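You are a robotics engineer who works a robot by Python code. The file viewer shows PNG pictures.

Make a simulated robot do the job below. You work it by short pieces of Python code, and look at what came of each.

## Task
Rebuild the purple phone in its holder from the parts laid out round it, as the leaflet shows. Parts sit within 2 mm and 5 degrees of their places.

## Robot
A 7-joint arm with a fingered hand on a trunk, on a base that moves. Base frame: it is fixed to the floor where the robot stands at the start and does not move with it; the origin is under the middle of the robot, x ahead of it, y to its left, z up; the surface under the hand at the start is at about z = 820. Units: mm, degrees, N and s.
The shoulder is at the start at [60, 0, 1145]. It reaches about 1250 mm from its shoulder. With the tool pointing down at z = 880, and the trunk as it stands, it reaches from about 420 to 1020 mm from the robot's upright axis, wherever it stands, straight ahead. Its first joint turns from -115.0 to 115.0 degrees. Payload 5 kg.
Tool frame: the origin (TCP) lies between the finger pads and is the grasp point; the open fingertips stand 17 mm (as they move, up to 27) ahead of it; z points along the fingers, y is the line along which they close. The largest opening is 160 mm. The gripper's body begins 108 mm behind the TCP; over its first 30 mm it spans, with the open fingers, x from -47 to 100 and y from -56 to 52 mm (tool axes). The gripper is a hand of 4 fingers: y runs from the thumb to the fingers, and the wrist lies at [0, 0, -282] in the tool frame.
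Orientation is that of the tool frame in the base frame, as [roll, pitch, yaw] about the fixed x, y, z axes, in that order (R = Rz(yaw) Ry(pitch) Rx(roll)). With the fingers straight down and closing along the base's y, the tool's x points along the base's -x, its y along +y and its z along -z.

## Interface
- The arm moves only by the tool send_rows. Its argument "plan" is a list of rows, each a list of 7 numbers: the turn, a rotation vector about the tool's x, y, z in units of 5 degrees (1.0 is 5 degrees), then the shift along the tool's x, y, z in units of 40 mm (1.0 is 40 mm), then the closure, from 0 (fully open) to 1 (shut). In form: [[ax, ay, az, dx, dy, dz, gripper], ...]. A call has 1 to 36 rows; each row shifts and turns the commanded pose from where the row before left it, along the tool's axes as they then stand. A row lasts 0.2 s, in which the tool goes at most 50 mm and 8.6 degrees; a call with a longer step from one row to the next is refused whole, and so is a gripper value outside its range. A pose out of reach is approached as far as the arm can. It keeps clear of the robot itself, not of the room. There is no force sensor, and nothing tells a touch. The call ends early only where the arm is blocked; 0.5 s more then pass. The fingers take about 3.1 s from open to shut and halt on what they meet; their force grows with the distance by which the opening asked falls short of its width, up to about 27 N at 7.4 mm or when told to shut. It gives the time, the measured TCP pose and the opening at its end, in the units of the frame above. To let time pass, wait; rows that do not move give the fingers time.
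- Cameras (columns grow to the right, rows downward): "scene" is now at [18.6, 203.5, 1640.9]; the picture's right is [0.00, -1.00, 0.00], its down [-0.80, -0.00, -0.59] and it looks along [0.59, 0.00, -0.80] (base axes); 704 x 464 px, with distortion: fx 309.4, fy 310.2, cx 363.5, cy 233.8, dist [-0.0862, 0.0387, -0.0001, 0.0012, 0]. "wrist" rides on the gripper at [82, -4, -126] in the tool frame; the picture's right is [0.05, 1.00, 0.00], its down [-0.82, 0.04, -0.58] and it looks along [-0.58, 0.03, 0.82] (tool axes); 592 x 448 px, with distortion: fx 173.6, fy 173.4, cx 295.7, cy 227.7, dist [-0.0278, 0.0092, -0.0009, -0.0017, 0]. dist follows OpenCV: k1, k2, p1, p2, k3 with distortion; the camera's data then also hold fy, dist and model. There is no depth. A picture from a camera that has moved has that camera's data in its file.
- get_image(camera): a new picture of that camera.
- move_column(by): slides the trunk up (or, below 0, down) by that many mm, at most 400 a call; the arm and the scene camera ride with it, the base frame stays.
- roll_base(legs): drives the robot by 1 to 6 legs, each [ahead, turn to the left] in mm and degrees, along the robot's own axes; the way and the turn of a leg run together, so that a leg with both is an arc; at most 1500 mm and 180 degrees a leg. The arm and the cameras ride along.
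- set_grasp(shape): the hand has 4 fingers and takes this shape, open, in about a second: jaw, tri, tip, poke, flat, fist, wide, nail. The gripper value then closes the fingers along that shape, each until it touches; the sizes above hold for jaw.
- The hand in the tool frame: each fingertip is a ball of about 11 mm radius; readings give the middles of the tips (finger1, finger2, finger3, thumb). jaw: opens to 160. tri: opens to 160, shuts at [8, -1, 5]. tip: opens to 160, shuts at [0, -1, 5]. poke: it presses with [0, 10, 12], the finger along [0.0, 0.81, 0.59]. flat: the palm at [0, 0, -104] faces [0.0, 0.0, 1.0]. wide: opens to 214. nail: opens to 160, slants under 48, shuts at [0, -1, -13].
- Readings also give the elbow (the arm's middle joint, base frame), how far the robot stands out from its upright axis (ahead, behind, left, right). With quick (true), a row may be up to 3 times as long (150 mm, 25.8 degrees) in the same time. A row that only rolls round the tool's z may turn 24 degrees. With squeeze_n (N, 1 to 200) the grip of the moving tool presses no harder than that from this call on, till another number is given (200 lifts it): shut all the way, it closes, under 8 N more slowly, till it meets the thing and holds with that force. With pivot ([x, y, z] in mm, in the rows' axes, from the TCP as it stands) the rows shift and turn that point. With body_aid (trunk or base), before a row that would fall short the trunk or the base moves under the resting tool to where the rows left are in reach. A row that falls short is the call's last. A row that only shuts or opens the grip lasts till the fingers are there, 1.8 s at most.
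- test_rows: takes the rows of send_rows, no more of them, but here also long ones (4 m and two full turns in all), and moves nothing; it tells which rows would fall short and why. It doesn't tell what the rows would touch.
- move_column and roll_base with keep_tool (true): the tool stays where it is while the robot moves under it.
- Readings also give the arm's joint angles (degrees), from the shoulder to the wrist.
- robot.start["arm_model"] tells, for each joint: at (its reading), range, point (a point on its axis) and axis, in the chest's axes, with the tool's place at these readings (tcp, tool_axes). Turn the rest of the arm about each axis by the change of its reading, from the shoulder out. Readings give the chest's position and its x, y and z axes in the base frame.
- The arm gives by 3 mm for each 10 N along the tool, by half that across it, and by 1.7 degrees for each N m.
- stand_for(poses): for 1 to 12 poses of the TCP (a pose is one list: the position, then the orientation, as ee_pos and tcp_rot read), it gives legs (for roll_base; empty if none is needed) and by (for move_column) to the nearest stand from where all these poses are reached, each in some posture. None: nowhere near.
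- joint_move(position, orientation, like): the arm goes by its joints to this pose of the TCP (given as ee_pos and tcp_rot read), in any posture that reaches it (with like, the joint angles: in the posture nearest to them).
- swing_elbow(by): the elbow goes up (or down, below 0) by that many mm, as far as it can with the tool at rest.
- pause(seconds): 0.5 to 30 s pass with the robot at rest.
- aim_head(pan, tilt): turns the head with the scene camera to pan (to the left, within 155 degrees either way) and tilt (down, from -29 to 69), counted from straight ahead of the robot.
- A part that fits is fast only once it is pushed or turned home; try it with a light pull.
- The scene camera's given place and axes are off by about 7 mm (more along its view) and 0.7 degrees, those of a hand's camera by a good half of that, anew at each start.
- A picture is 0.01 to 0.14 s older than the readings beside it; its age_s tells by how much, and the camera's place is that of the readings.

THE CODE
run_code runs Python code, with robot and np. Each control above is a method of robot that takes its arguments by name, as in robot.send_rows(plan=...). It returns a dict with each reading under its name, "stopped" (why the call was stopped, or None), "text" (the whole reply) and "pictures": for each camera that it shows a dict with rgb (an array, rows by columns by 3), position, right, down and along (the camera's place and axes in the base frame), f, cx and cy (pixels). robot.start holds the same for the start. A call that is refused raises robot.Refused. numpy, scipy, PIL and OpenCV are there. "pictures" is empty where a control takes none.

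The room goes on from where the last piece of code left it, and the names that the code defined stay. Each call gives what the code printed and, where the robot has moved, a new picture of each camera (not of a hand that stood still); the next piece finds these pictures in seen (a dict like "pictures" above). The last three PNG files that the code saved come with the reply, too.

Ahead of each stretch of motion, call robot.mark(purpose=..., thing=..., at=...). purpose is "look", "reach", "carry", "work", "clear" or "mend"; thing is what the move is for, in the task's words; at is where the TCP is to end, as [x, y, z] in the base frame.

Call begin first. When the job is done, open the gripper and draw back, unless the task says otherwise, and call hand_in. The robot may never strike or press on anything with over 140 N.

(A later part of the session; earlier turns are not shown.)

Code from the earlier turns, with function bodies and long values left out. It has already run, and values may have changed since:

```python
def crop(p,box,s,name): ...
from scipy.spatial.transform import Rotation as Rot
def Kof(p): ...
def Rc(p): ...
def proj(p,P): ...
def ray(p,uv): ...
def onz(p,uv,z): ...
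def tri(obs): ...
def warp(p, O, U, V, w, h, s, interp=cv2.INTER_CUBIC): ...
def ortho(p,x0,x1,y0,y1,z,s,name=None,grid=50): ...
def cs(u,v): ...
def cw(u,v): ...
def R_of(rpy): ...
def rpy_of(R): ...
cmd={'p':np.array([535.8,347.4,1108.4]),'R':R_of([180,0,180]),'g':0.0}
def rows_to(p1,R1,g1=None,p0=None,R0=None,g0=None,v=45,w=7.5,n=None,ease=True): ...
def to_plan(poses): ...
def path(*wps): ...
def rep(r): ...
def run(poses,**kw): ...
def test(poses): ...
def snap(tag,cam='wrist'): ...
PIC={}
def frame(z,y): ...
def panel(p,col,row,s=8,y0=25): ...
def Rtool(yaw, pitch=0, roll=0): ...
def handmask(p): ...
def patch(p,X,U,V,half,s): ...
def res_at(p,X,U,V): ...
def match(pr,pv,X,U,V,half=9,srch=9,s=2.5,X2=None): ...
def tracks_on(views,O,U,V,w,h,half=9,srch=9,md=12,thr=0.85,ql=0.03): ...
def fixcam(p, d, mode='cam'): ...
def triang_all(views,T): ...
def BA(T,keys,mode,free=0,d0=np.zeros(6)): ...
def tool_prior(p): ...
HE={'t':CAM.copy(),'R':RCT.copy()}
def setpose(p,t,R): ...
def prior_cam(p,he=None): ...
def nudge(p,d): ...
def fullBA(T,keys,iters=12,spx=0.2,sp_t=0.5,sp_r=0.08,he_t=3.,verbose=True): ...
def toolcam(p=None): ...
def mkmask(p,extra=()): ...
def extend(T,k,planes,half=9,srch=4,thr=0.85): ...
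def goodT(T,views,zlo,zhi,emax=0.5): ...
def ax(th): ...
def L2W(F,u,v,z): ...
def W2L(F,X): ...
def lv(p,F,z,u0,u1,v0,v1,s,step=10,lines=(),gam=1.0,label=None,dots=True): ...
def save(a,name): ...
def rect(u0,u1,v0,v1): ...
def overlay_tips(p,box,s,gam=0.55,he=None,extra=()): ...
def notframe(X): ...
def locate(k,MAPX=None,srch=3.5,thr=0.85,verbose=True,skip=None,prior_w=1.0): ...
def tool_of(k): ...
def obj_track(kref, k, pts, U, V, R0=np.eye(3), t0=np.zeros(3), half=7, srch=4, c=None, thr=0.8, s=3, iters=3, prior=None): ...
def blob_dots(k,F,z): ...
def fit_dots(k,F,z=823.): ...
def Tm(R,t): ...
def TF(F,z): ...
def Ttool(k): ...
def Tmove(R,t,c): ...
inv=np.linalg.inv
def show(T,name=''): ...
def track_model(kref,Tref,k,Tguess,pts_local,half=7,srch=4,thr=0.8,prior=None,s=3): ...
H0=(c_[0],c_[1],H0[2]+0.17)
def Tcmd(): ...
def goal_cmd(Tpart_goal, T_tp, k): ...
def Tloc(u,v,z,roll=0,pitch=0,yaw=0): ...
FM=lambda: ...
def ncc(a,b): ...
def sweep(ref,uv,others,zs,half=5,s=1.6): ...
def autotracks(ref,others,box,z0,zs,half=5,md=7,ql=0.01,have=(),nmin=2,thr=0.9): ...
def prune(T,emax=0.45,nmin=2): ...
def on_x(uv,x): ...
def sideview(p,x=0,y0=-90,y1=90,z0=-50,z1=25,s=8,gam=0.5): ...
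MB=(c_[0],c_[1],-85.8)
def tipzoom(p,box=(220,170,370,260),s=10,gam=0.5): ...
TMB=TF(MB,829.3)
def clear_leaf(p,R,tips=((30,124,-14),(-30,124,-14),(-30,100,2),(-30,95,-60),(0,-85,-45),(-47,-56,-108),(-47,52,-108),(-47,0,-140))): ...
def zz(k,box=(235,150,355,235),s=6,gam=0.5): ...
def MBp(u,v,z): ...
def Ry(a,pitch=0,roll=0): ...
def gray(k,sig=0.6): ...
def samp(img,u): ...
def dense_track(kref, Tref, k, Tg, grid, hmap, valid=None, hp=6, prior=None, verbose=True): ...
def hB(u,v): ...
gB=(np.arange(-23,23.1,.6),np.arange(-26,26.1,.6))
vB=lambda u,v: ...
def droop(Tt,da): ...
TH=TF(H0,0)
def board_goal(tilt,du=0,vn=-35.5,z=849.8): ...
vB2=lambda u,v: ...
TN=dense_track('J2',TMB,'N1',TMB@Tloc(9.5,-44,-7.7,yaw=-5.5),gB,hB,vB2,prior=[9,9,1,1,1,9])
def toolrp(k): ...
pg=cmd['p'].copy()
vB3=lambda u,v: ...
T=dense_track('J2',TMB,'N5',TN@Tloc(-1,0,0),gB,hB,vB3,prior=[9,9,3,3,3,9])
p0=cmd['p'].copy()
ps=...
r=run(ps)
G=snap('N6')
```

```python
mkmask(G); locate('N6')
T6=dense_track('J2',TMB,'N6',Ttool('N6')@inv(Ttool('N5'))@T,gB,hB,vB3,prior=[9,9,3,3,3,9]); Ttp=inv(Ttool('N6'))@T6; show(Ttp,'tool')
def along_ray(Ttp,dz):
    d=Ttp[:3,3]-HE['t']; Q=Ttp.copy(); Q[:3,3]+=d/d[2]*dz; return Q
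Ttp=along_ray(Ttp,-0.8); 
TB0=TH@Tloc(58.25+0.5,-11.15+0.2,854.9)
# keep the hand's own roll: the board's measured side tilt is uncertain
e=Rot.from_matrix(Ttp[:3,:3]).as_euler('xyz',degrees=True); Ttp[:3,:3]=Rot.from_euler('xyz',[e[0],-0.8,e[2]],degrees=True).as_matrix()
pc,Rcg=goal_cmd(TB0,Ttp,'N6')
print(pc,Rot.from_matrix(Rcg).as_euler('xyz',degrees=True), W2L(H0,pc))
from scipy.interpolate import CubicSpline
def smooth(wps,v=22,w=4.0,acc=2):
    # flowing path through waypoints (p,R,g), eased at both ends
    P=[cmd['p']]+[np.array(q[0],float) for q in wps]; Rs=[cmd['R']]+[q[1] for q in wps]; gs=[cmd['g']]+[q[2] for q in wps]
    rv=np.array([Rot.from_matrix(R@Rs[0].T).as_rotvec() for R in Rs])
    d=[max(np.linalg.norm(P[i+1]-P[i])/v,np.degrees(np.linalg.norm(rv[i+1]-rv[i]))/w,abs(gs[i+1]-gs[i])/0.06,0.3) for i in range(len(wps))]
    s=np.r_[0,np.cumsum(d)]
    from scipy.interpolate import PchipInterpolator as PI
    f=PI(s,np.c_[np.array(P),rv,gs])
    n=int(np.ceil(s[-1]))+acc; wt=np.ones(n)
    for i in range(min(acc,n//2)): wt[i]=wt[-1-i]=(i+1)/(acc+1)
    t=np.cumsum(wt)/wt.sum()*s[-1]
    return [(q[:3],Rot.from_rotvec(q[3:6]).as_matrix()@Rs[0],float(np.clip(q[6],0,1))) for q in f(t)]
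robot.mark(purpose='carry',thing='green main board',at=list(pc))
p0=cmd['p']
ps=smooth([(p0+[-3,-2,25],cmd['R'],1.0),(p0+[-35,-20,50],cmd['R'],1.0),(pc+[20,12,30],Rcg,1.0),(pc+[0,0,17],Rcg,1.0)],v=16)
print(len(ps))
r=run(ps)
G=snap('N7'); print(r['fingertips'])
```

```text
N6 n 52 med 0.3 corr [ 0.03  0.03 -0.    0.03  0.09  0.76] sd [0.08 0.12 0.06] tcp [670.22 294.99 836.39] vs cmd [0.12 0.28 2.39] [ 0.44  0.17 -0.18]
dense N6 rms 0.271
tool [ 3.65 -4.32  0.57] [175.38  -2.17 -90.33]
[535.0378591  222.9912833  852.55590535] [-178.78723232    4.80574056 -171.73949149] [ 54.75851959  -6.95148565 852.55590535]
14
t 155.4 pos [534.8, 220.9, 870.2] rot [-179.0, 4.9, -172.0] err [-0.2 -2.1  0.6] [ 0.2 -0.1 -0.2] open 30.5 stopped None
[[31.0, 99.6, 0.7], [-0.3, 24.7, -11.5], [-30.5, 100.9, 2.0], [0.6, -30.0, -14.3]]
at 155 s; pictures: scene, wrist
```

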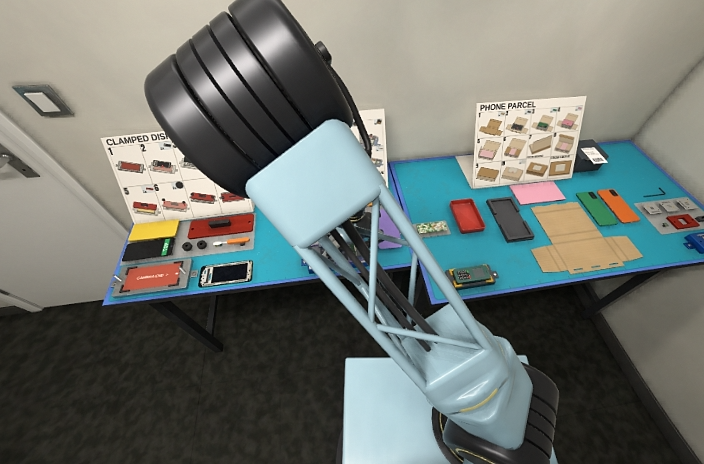

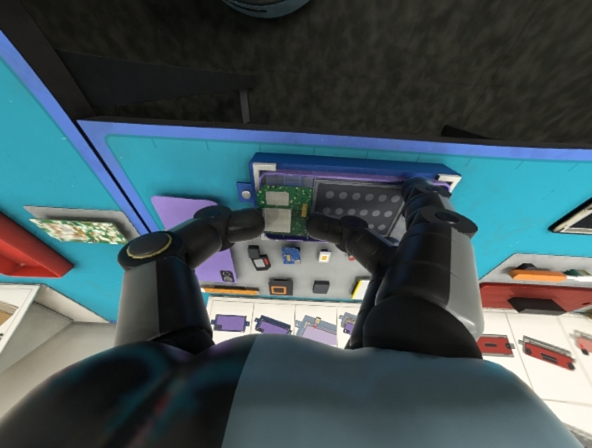

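```python
bx=[(x,y,z) for x in(-24,30) for y in(-29,20) for z in(-3,3)]
mkmask(G,extra=[bx]); locate('N7'); toolrp('N7')
T7=dense_track('J2',TMB,'N7',Ttool('N7')@Ttp,gB,hB,vB3,prior=[9,9,3,3,3,9]); show(inv(Ttool('N7'))@T7,'tool'); show(inv(TH)@Ttool('N7')@Ttp,'board in H')
def rr(u0,u1,v0,v1): return [(u0,v0),(u1,v0),(u1,v1),(u0,v1),(u0,v0)]
L=[rr(-81.8,81.8,-37.8,37.8),rr(36.2,80.3,-36.3,14)]
save(np.vstack([lv('N7',H0,853.9,-95,110,-55,50,6.5,lines=L,gam=0.6),lv('N7',H0,847.6,-95,110,-45,40,6.5,lines=[[(u,-30),(u,30)] for u in(-40,-4,20)]+[[(-50,v),(30,v)] for v in(-17.5,0,17.5)],gam=0.6)]),'z.png')
save(lv('I2',H0,847.6,-95,110,-45,40,6.5,lines=[[(u,-30),(u,30)] for u in(-40,-4,20)]+[[(-50,v),(30,v)] for v in(-17.5,0,17.5)],gam=0.6),'z2.png')
```

```text
N7 n 38 med 0.21 corr [ 0.07 -0.13  0.04  0.78  0.03 -0.61] sd [0.19 0.24 0.21] tcp [535.6  222.06 869.9 ] vs cmd [ 0.57 -0.94  0.34] [ 0.3  -0.15 -0.19]
N7 true tcp [535.6  222.06 869.9 ] y-axis slope -0.94 x-axis slope -4.99
dense N7 rms 0.535
tool [ 3.83 -4.3   0.21] [175.18  -1.31 -90.21]
board in H [ 60.02 -10.69 869.84] [ 0.36 -0.17 -0.01]
at 155 s; pictures: z.png, z2.png
```

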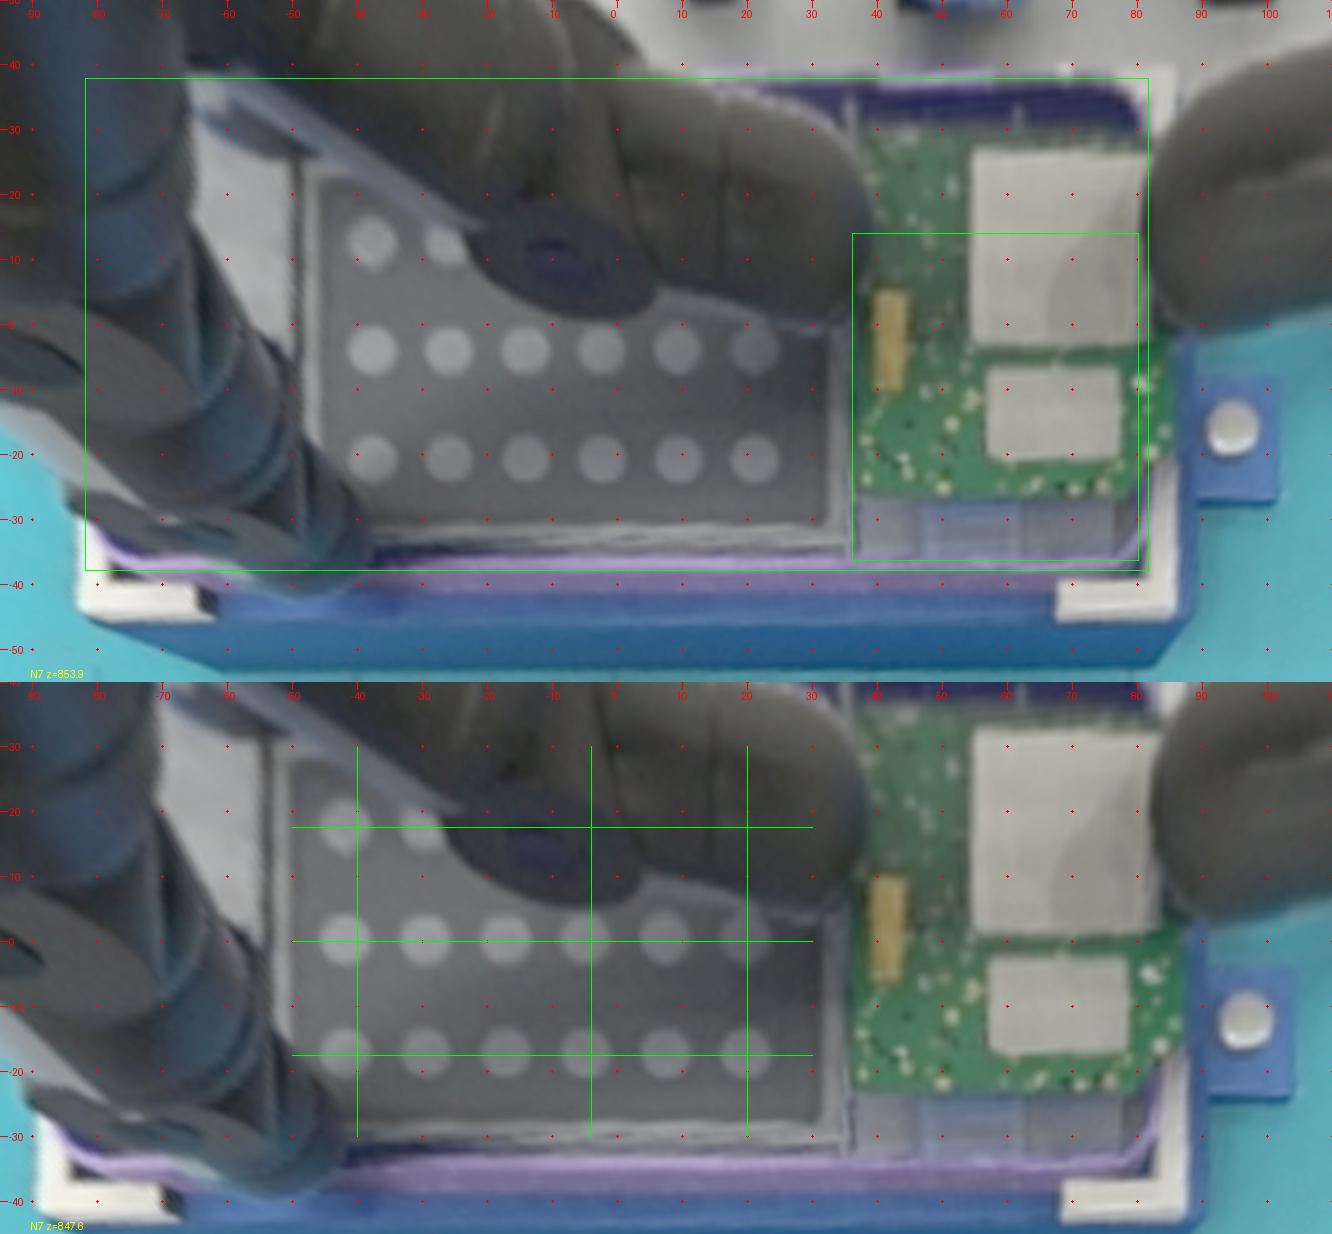

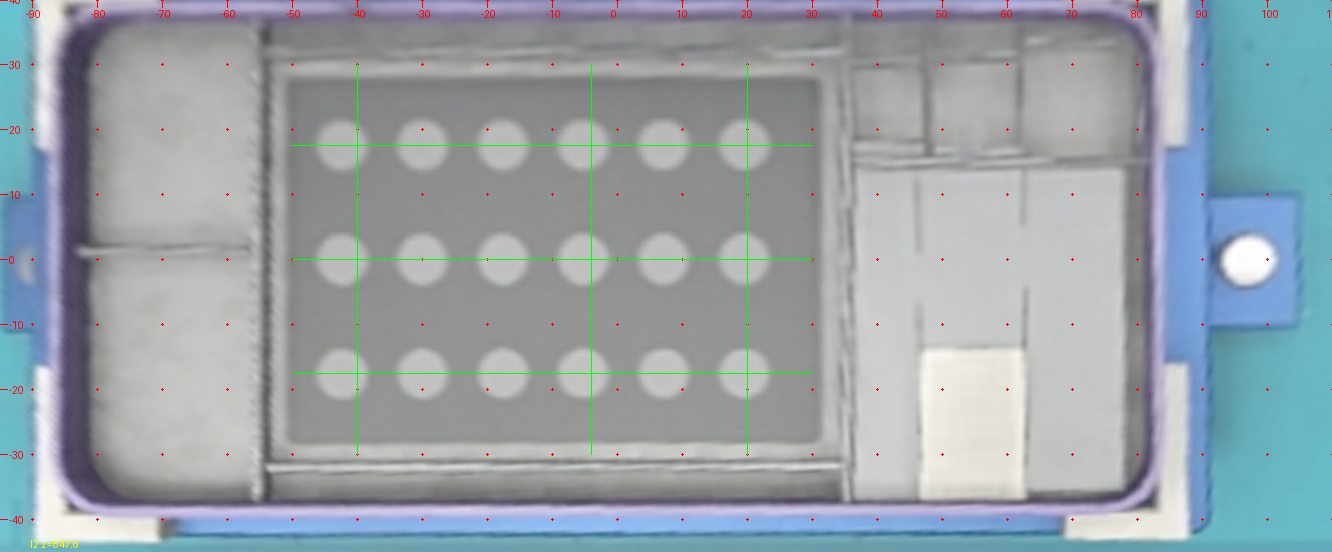

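```python
U,V=ax(H0[2])
pg=cmd['p']-1.4*U-0.3*V; pg[2]=857.0
r=run(path(dict(p=pg,R=Rtool(8.3,4.8,-0.8),n=4)))
G=snap('N8'); print(r['fingertips'])
mkmask(G,extra=[bx]); locate('N8'); toolrp('N8')
T8=dense_track('J2',TMB,'N8',Ttool('N8')@Ttp,gB,hB,vB3,prior=[9,9,3,3,3,9]); show(inv(Ttool('N8'))@T8,'tool'); show(inv(TH)@Ttool('N8')@Ttp,'board in H')
save(lv('N8',H0,853.9,15,100,-50,40,11,step=5,lines=L,gam=0.6),'z.png')
```

```text
t 156.8 pos [534.1, 224.7, 861.9] rot [178.8, 4.2, -172.3] err [-0.4  0.4  4.9] [ 1.9  0.9 -0.4] open 30.5 stopped None
[[29.2, 104.8, -1.0], [-0.3, 24.7, -11.5], [-30.5, 100.9, 2.0], [0.6, -30.0, -14.3]]
N8 n 42 med 0.3 corr [ 0.13 -0.04  0.03  0.67 -0.8  -0.23] sd [0.22 0.21 0.25] tcp [534.41 224.12 862.41] vs cmd [-0.13 -0.21  5.41] [ 2.03  0.75 -0.38]
N8 true tcp [534.41 224.12 862.41] y-axis slope 1.32 x-axis slope -4.34
dense N8 rms 0.436
tool [ 3.56 -4.37  0.64] [175.4   -0.71 -90.18]
board in H [ 57.79 -11.58 862.23] [-0.27  2.09 -0.13]
at 157 s; pictures: scene, wrist, z.png
```

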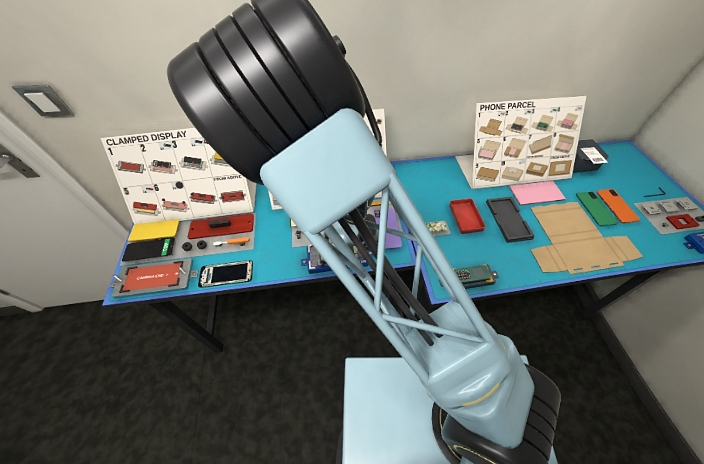

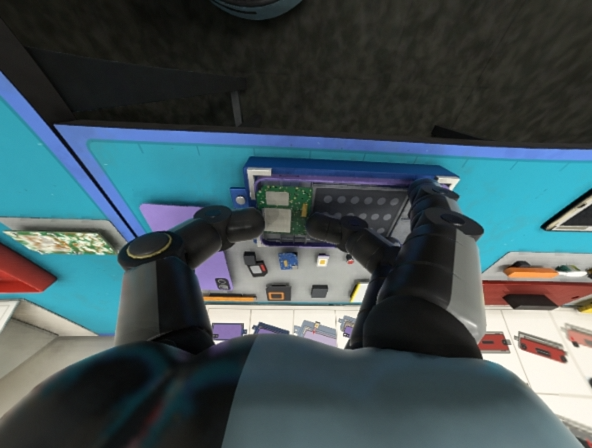

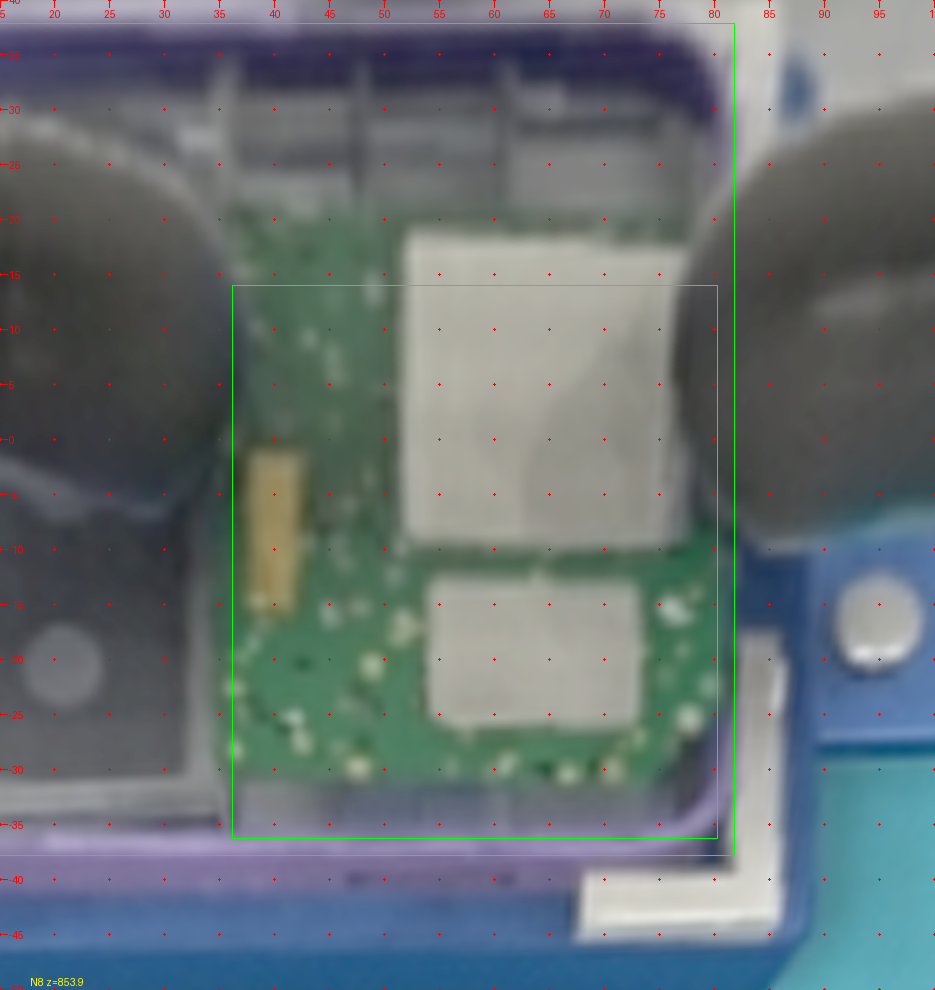

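```python
pg=cmd['p']+0.3*U+0.3*V+[0,0,0.5]
r=run(path(dict(p=pg,R=Rtool(8.4,3.8,0.0),n=4)),squeeze_n=2)
G=snap('N9'); print(r['fingertips'])
mkmask(G,extra=[bx]); locate('N9'); toolrp('N9')
T9=dense_track('J2',TMB,'N9',Ttool('N9')@Ttp,gB,hB,vB3,prior=[9,9,3,3,3,9]); show(inv(Ttool('N9'))@T9,'tool'); show(inv(TH)@Ttool('N9')@Ttp,'board in H')
save(lv('N9',H0,853.9,15,100,-50,40,11,step=5,lines=L,gam=0.6),'z.png')
```

```text
t 158.3 pos [534.2, 223.5, 859.4] rot [179.6, 3.6, -171.7] err [-0.7 -0.6  1.9] [ 0.4  0.3 -0.1] open 30.0 stopped None
[[30.1, 116.6, -6.0], [-0.4, 23.9, -11.1], [-29.6, 114.9, -7.1], [-0.4, -29.6, -13.4]]
N9 n 38 med 0.38 corr [ 0.12 -0.14  0.06  0.17 -0.12 -2.4 ] sd [0.25 0.23 0.41] tcp [534.46 223.81 858.32] vs cmd [-0.42 -0.27  0.82] [0.49 0.14 0.02]
N9 true tcp [534.46 223.81 858.32] y-axis slope 0.50 x-axis slope -3.73
dense N9 rms 0.448
tool [ 3.77 -4.7   0.81] [174.93  -0.95 -90.21]
board in H [ 58.15 -11.53 858.24] [-0.88  1.28  0.43]
at 158 s; pictures: scene, wrist, z.png
```

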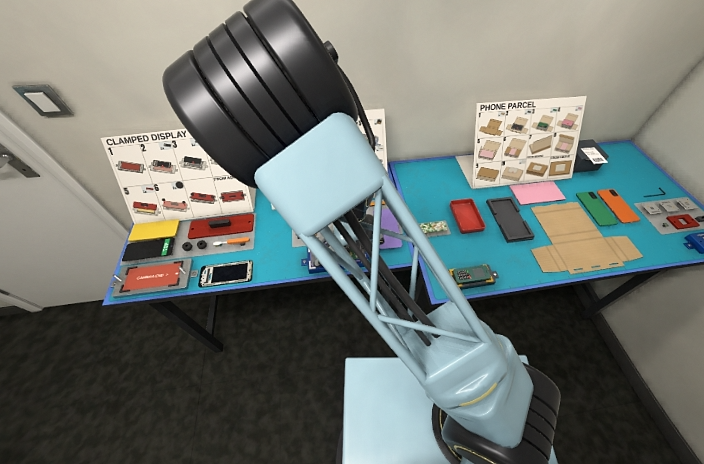

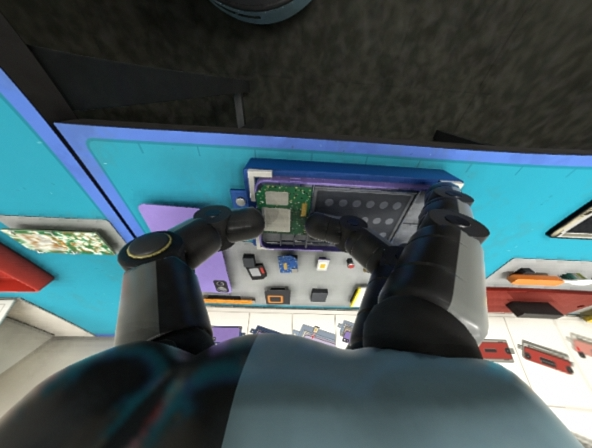

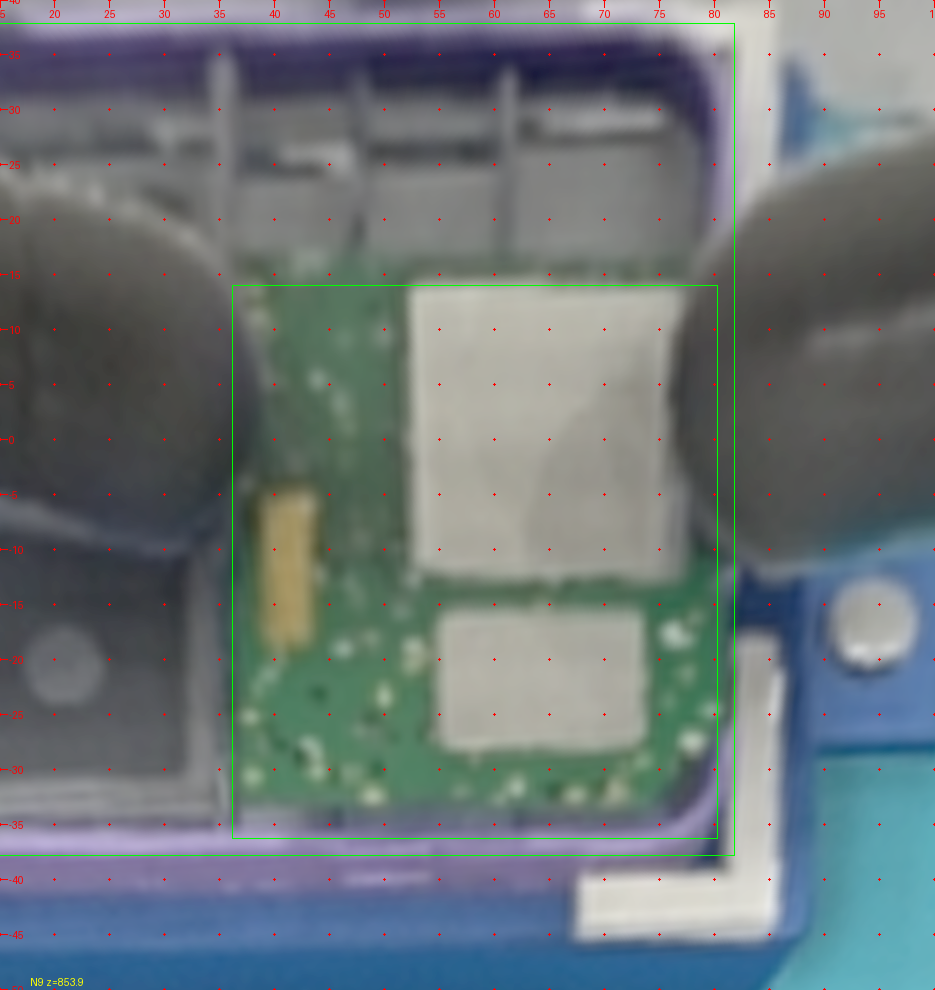

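```python
pg=cmd['p']+0.1*U+0.7*V; pg[2]=854.8
r=run(path(dict(p=pg,R=Rtool(8.1,3.8,0.3),n=4)),squeeze_n=1.3)
G=snap('N10'); print(r['fingertips'])
mkmask(G,extra=[bx]); locate('N10'); toolrp('N10')
T9=dense_track('J2',TMB,'N10',Ttool('N10')@Ttp,gB,hB,vB3,prior=[9,9,3,3,3,9]); show(inv(Ttool('N10'))@T9,'tool'); show(inv(TH)@Ttool('N10')@Ttp,'board in H')
save(lv('N10',H0,853.9,15,100,-50,40,11,step=5,lines=L,gam=0.6),'z.png')
```

```text
t 159.6 pos [535.3, 224.0, 856.1] rot [179.6, 3.5, -172.1] err [-0.3 -0.1  1.3] [ 0.1  0.3 -0.2] open 29.9 stopped None
[[30.2, 119.5, -9.9], [-0.7, 23.6, -11.8], [-29.6, 118.7, -10.4], [-0.2, -30.9, -13.7]]
N10 n 35 med 0.32 corr [ 0.02 -0.1   0.04 -0.07 -0.05 -1.07] sd [0.28 0.23 0.27] tcp [535.56 224.54 855.81] vs cmd [-0.02  0.45  1.01] [ 0.08  0.19 -0.18]
N10 true tcp [535.56 224.54 855.81] y-axis slope 0.40 x-axis slope -3.62
dense N10 rms 0.419
tool [ 4.   -4.86  0.24] [175.06  -0.62 -90.02]
board in H [ 57.56 -10.37 855.75] [-0.99  1.18 -0.05]
at 160 s; pictures: scene, wrist, z.png
```

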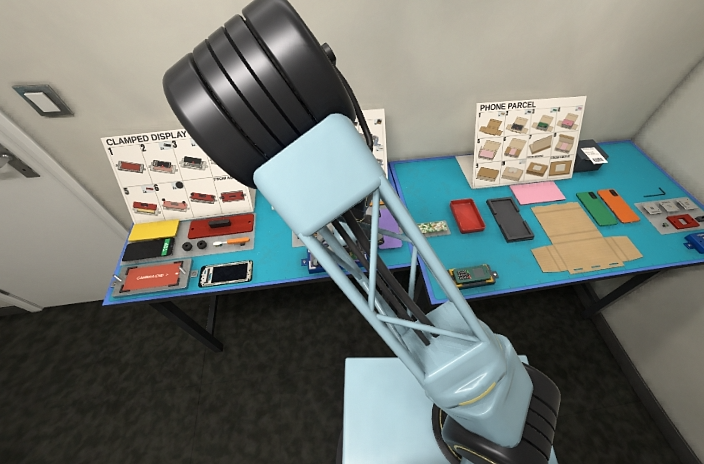

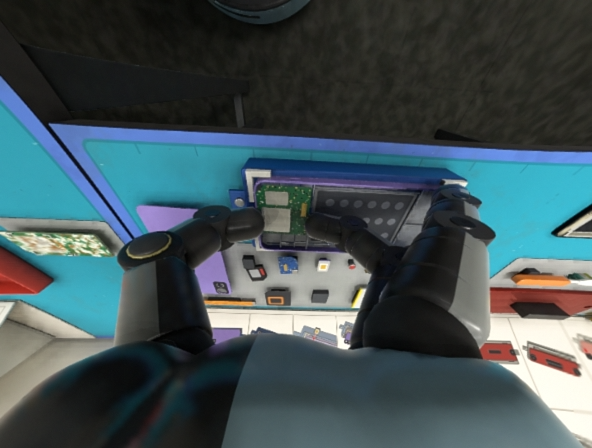

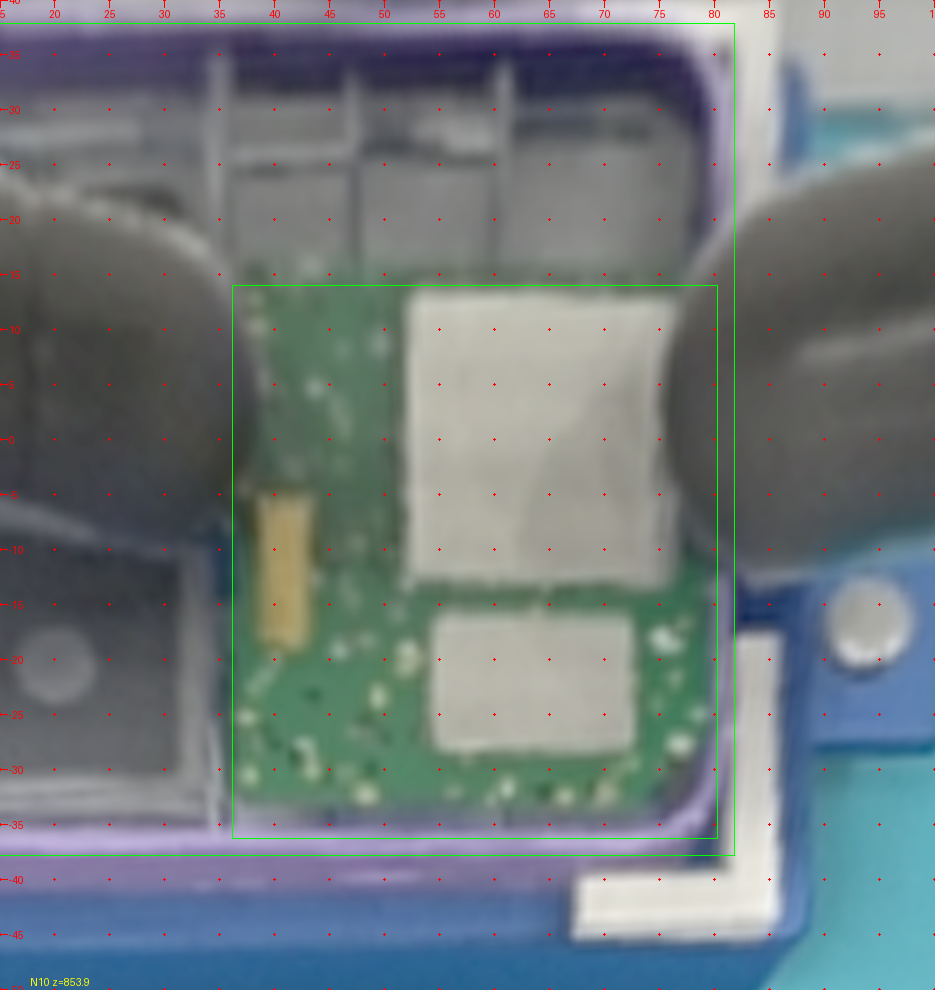

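```python
robot.mark(purpose='clear',thing='green main board',at=list(cmd['p']))
pg=cmd['p']-0.4*V
ps=[(pg,cmd['R'],1.0),(pg,cmd['R'],1.0)]+[(pg,cmd['R'],g) for g in(0.80,0.78,0.76,0.74,0.72,0.70,0.70)]
r=run(ps)
G=snap('N11'); print(r['fingertips'])
mkmask(G); locate('N11'); toolrp('N11')
TB=dense_track('J2',TMB,'N11',TH@Tloc(58.25,-11.15,849.8),gB,hB,vB2,prior=[9,9,5,9,9,9]); show(inv(TH)@TB,'board in H')
save(np.hstack([lv('N11',H0,z,25,92,-48,40,10,step=5,lines=L,gam=0.6) for z in(851,853.9)]),'z.png')
```

```text
t 163.1 pos [535.3, 224.0, 855.9] rot [179.7, 3.5, -172.0] err [ 0.1 -0.   1.1] [-0.   0.3 -0.1] open 48.5 stopped None
[[30.2, 124.9, -15.4], [0.1, 35.1, -11.4], [-30.0, 121.5, -12.8], [0.2, -36.8, -14.3]]
N11 n 35 med 0.29 corr [ 0.05 -0.29 -0.05  0.13  0.44 -1.77] sd [0.3  0.26 0.34] tcp [535.81 224.48 854.94] vs cmd [0.62 0.46 0.14] [-0.05 -0.06 -0.16]
N11 true tcp [535.81 224.48 854.94] y-axis slope 0.25 x-axis slope -3.85
dense N11 rms 0.520
board in H [ 57.92  -9.72 848.16] [ 0.75  0.3  -0.15]
at 163 s; pictures: scene, wrist, z.png
```

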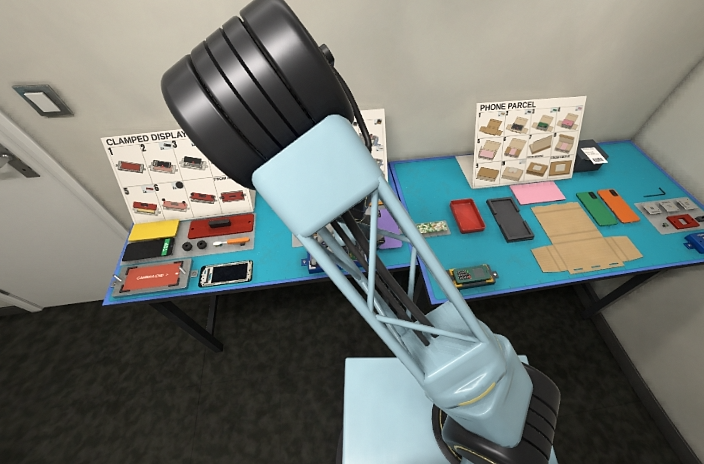

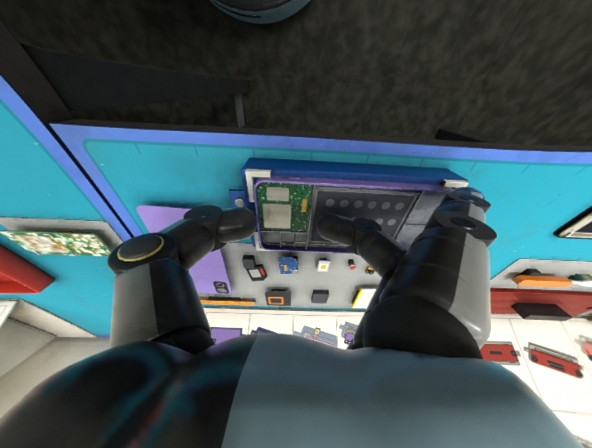

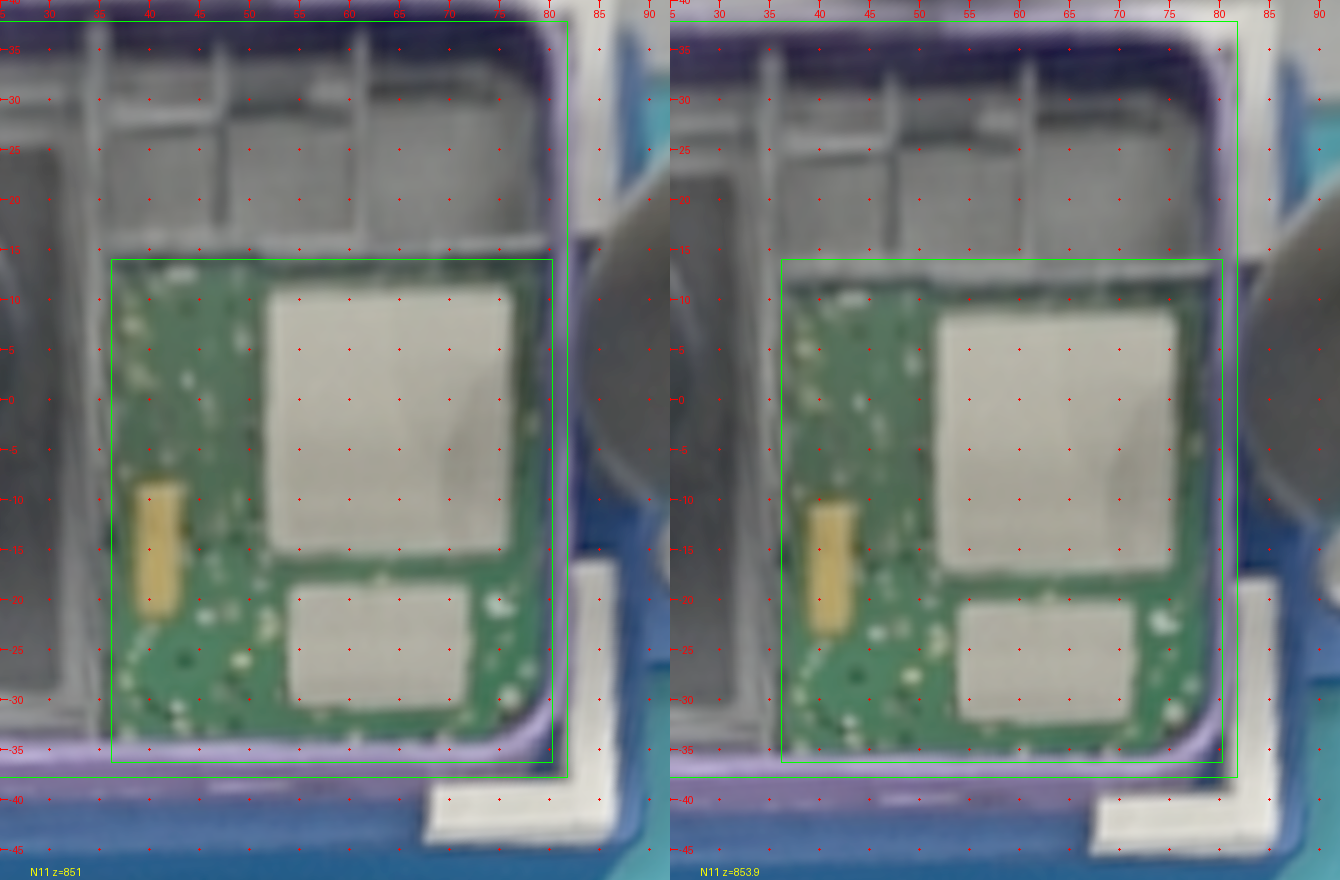

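```python
pp=L2W(H0,56,-10,847.7)
robot.mark(purpose='work',thing='green main board',at=list(pp))
Rp=Rtool(8.3,0,0)
r=run(path(dict(p=np.r_[pp[:2],858.5],R=Rp,g=0.80,n=2),dict(g=0.91,n=2),dict(p=pp+[0,0,5.5],n=1),dict(p=pp,n=3)),squeeze_n=30)
G=snap('N12'); print(r['fingertips'])
mkmask(G); locate('N12'); toolrp('N12')
save(np.hstack([lv('N12',H0,z,25,92,-48,40,10,step=5,lines=L,gam=0.6) for z in(851,853.9)]),'z.png')
save(np.hstack([lv(k,MB,826,-140,-95,-100,-55,10,step=5,gam=0.6) for k in('D','N1','N6')]),'z2.png')
save(np.vstack([lv(k,MB,822,-330,-90,-160,20,5,step=20,gam=0.7) for k in('G7',)]),'z3.png')
```

```text
t 166.6 pos [531.6, 220.2, 852.4] rot [-179.9, 0.1, -171.8] err [-0.6 -1.1  4.7] [-0.1 -0.1 -0.1] open 14.8 stopped None
[[30.1, 123.9, -13.7], [-0.7, 16.8, -11.9], [-29.7, 124.4, -14.9], [0.3, -18.9, -15.3]]
N12 n 33 med 0.25 corr [ 0.02 -0.01  0.1   0.58  0.5  -0.75] sd [0.24 0.25 0.24] tcp [532.37 221.36 851.45] vs cmd [0.17 0.04 3.75] [-0.06 -0.11  0.1 ]
N12 true tcp [532.37 221.36 851.45] y-axis slope -0.08 x-axis slope -0.10
at 167 s; pictures: scene, wrist, z.png, z2.png, z3.png
```

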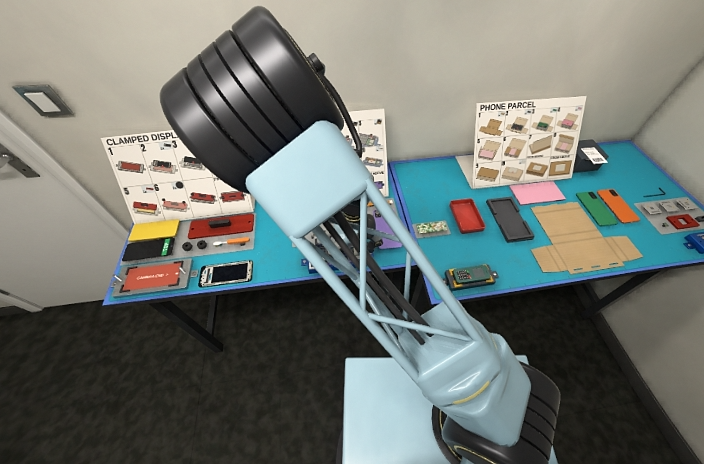

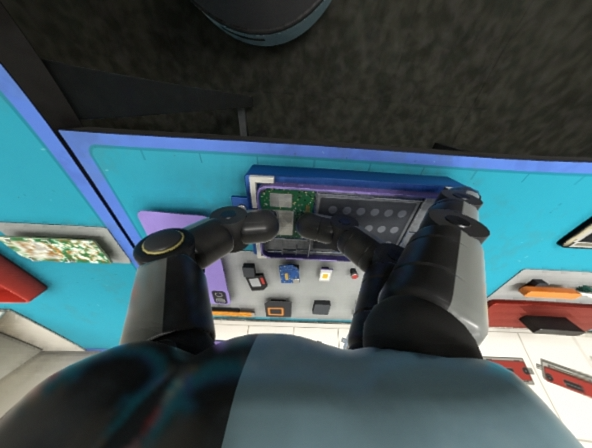

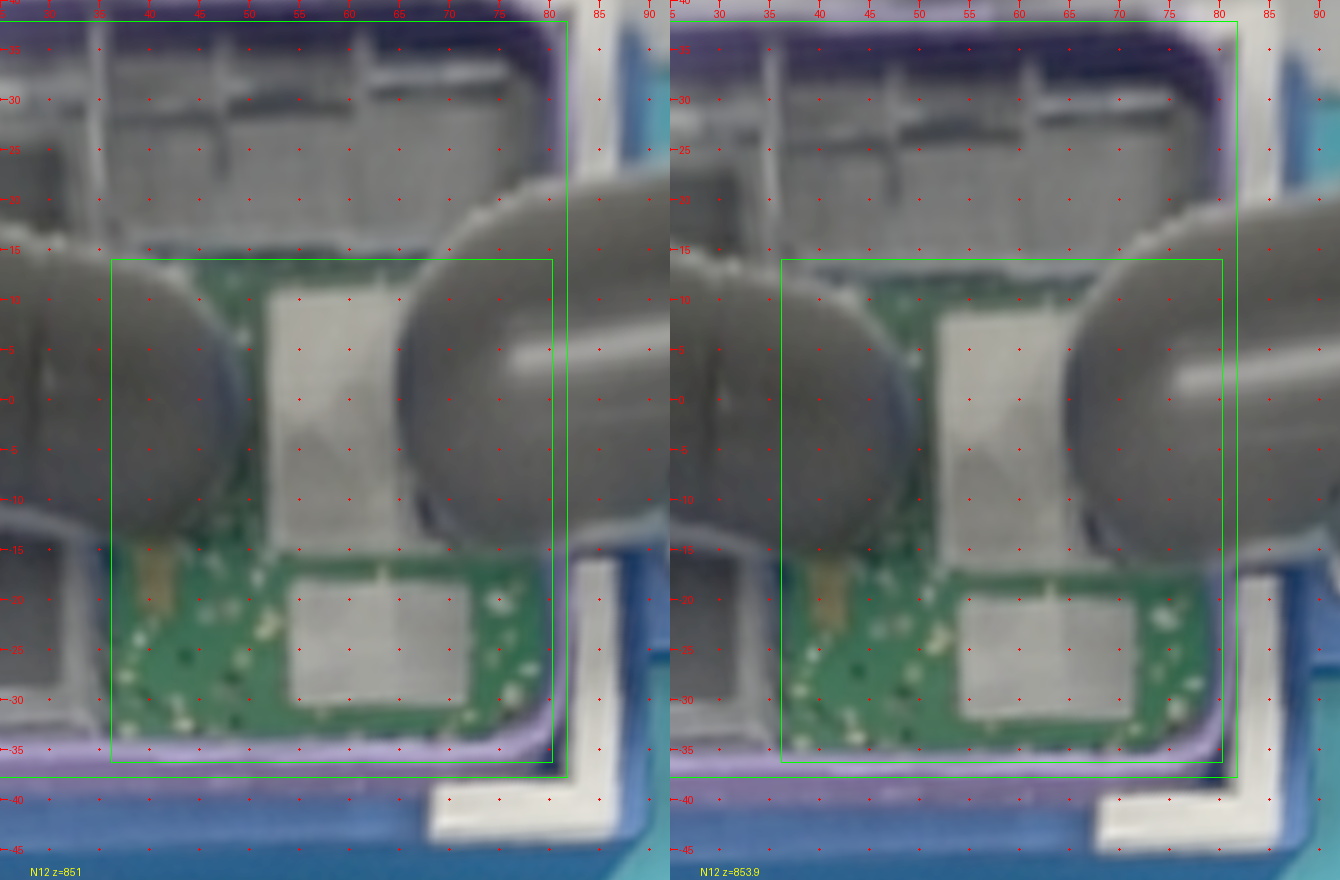

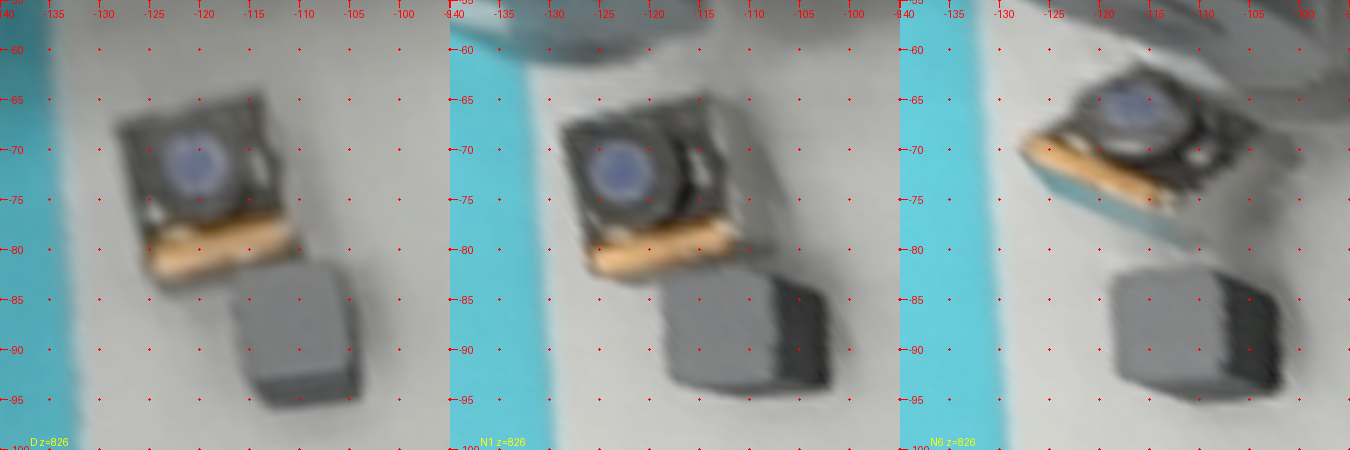

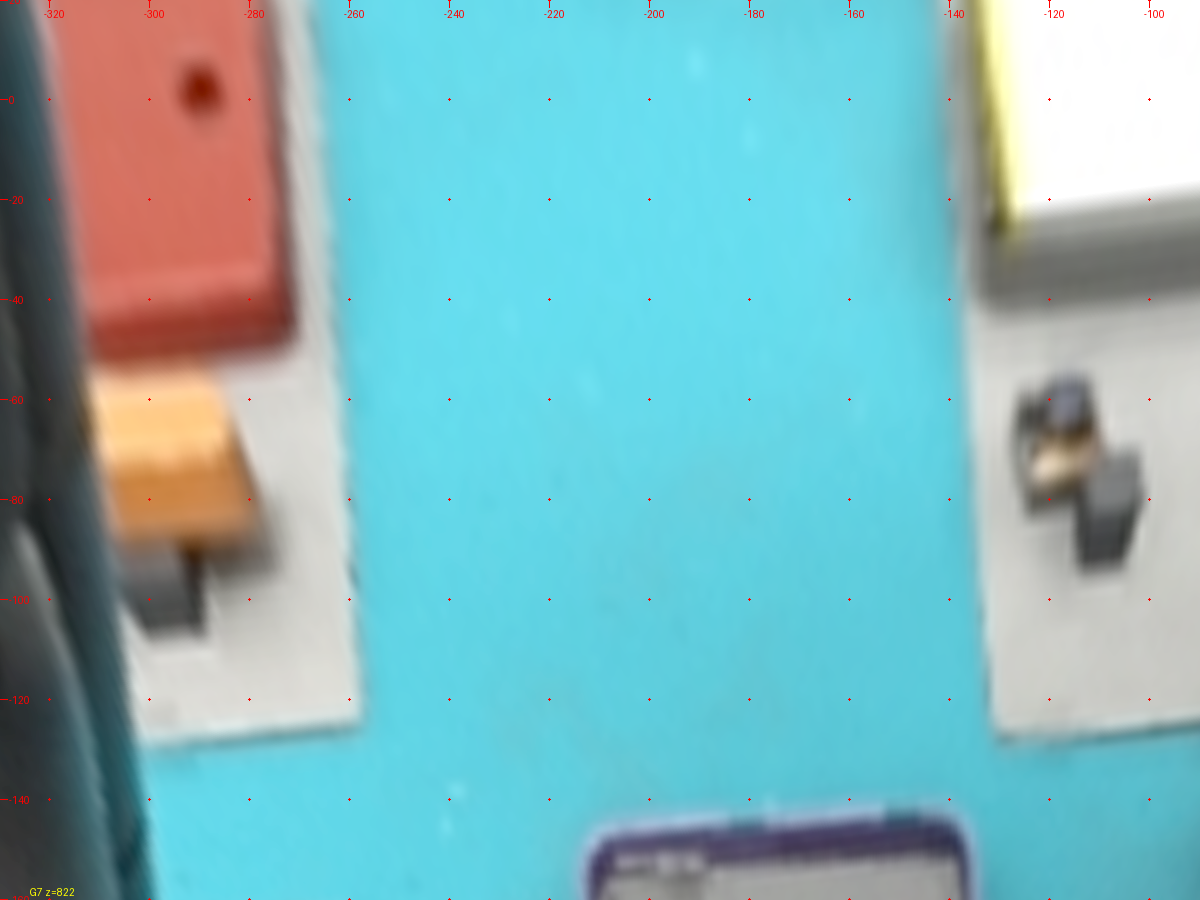

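```python
pg=MBp(-116,-70,856)
robot.mark(purpose='reach',thing='big camera',at=list(MBp(-116,-70,823)))
p0=cmd['p']
ps=smooth([(p0+[2,4,22],cmd['R'],0.90),(p0+[35,70,38],Ry(2),0.85),(pg+[-15,-30,22],Ry(0),0.82),(pg,Ry(0),0.82)],v=35,w=6)
r=run(ps)
G=snap('O1'); print(r['fingertips'])
mkmask(G); locate('O1'); toolrp('O1')
save(np.hstack([lv('O1',MB,z,-145,-85,-105,-35,11,step=5,gam=0.6) for z in(826,821.6)]),'z2.png')
```

```text
t 169.1 pos [631.5, 418.2, 855.6] rot [-179.9, 0.1, -176.0] err [-0.3  1.3 -0.4] [-0.1 -0.1 -0.2] open 27.4 stopped None
[[30.3, 118.6, -8.8], [0.1, 24.1, -10.9], [-29.7, 124.4, -14.9], [-0.1, -25.5, -13.6]]
O1 n 83 med 0.2 corr [ 0.05 -0.01  0.1  -0.55 -0.88  1.25] sd [0.09 0.08 0.1 ] tcp [631.22 417.14 856.85] vs cmd [-0.59  0.2   0.85] [-0.02 -0.09 -0.1 ]
O1 true tcp [631.22 417.14 856.85] y-axis slope -0.03 x-axis slope -0.08
at 169 s; pictures: scene, wrist, z2.png
```

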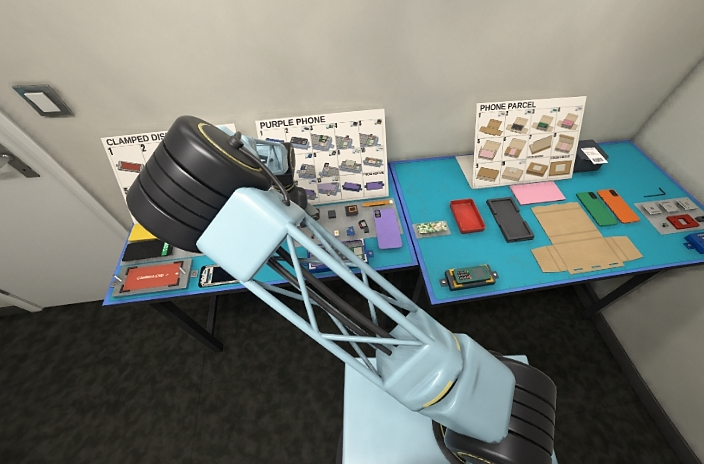

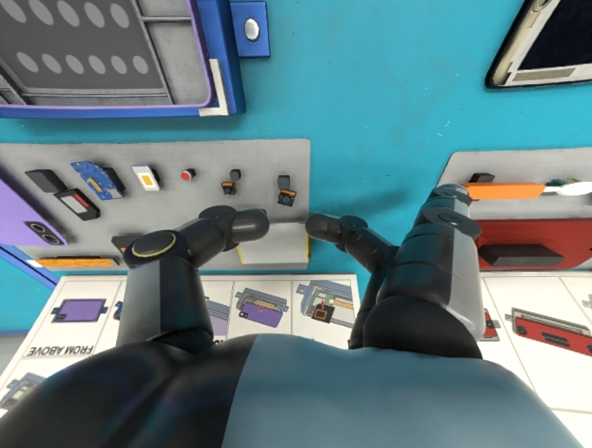

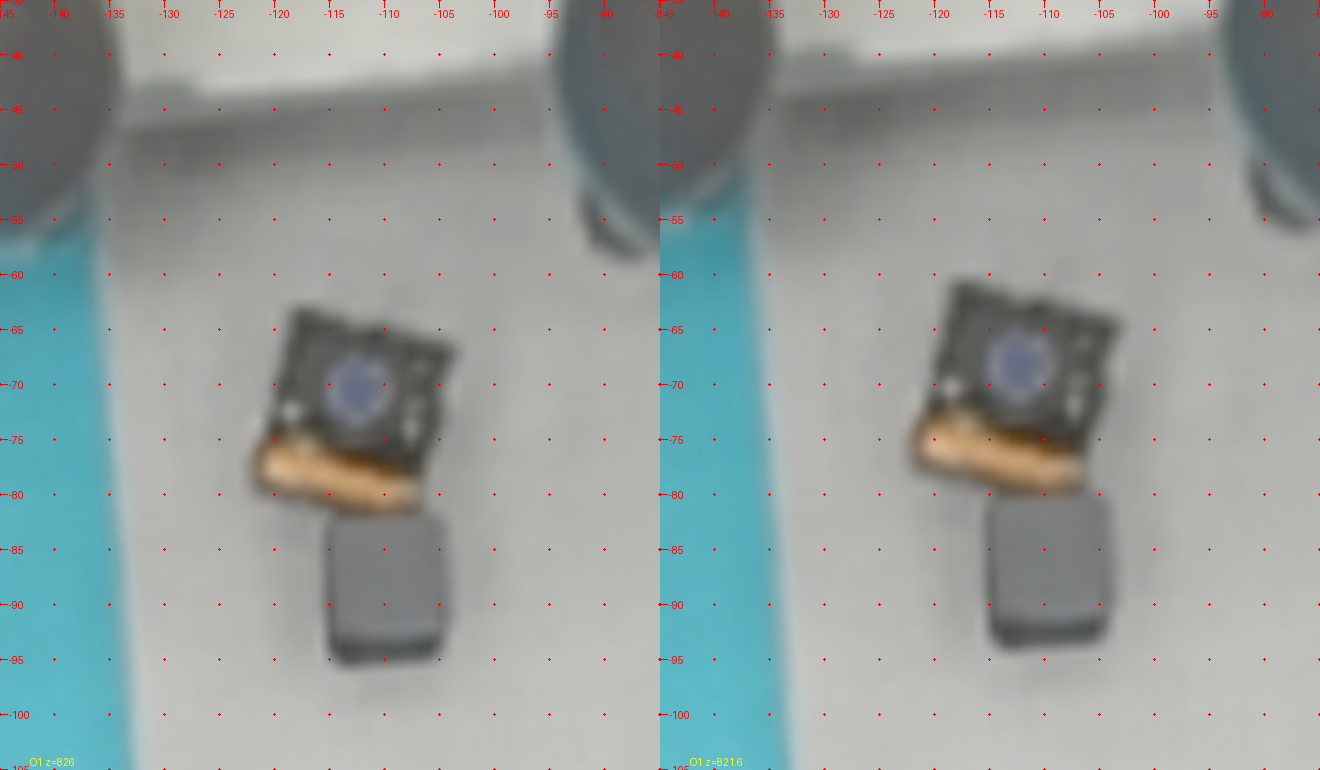

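```python
a=-10.0
def Yv(a): return np.array([-np.cos(np.radians(a)),-np.sin(np.radians(a))])   # tool +y in MB coords
c=np.array([-112.7,-71.8])+1.2*np.array([0.24,0.97])+1.4*Yv(a)
pg=MBp(c[0],c[1],820.6)+[0.5,-0.2,0]
robot.mark(purpose='reach',thing='big camera',at=list(pg))
r=run(path(dict(p=pg+[0,0,12],R=Ry(a),g=0.855,n=3),dict(p=pg+[0,0,3.2],n=2)))
G=snap('O2'); print(r['fingertips'])
mkmask(G); locate('O2'); toolrp('O2')
def tipsMB(k,F=None):
    F=F or MB; Tt=Ttool(k); return [np.round(W2L(F,(Tt@np.r_[f,1])[:3]),1) for f in PIC[k]['fingertips']]
print(tipsMB('O2'))
save(np.hstack([lv('O2',MB,826,-145,-45,-105,-45,12,step=5,gam=0.6)]),'z2.png')
```

```text
t 170.8 pos [631.9, 414.8, 823.9] rot [-179.9, 0.0, 174.1] err [-0.2  0.3  0.1] [-0.1  0.  -0.1] open 22.8 stopped None
[[30.1, 124.2, -13.2], [-0.3, 21.1, -11.9], [-29.9, 125.7, -15.2], [-0.2, -23.9, -13.5]]
O2 n 49 med 0.23 corr [ 0.04 -0.08  0.14 -0.03 -0.22  0.47] sd [0.12 0.08 0.08] tcp [631.68 414.24 824.91] vs cmd [-0.4  -0.27  1.11] [-0.06 -0.06 -0.  ]
O2 true tcp [631.68 414.24 824.91] y-axis slope -0.06 x-axis slope -0.07
[array([-240.9,  -78.4,  838. ]), array([-134.1,  -66.4,  836.8]), array([-231.9,  -19.1,  840. ]), array([-89.8, -74.3, 838.4])]
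at 171 s; pictures: scene, wrist, z2.png
```

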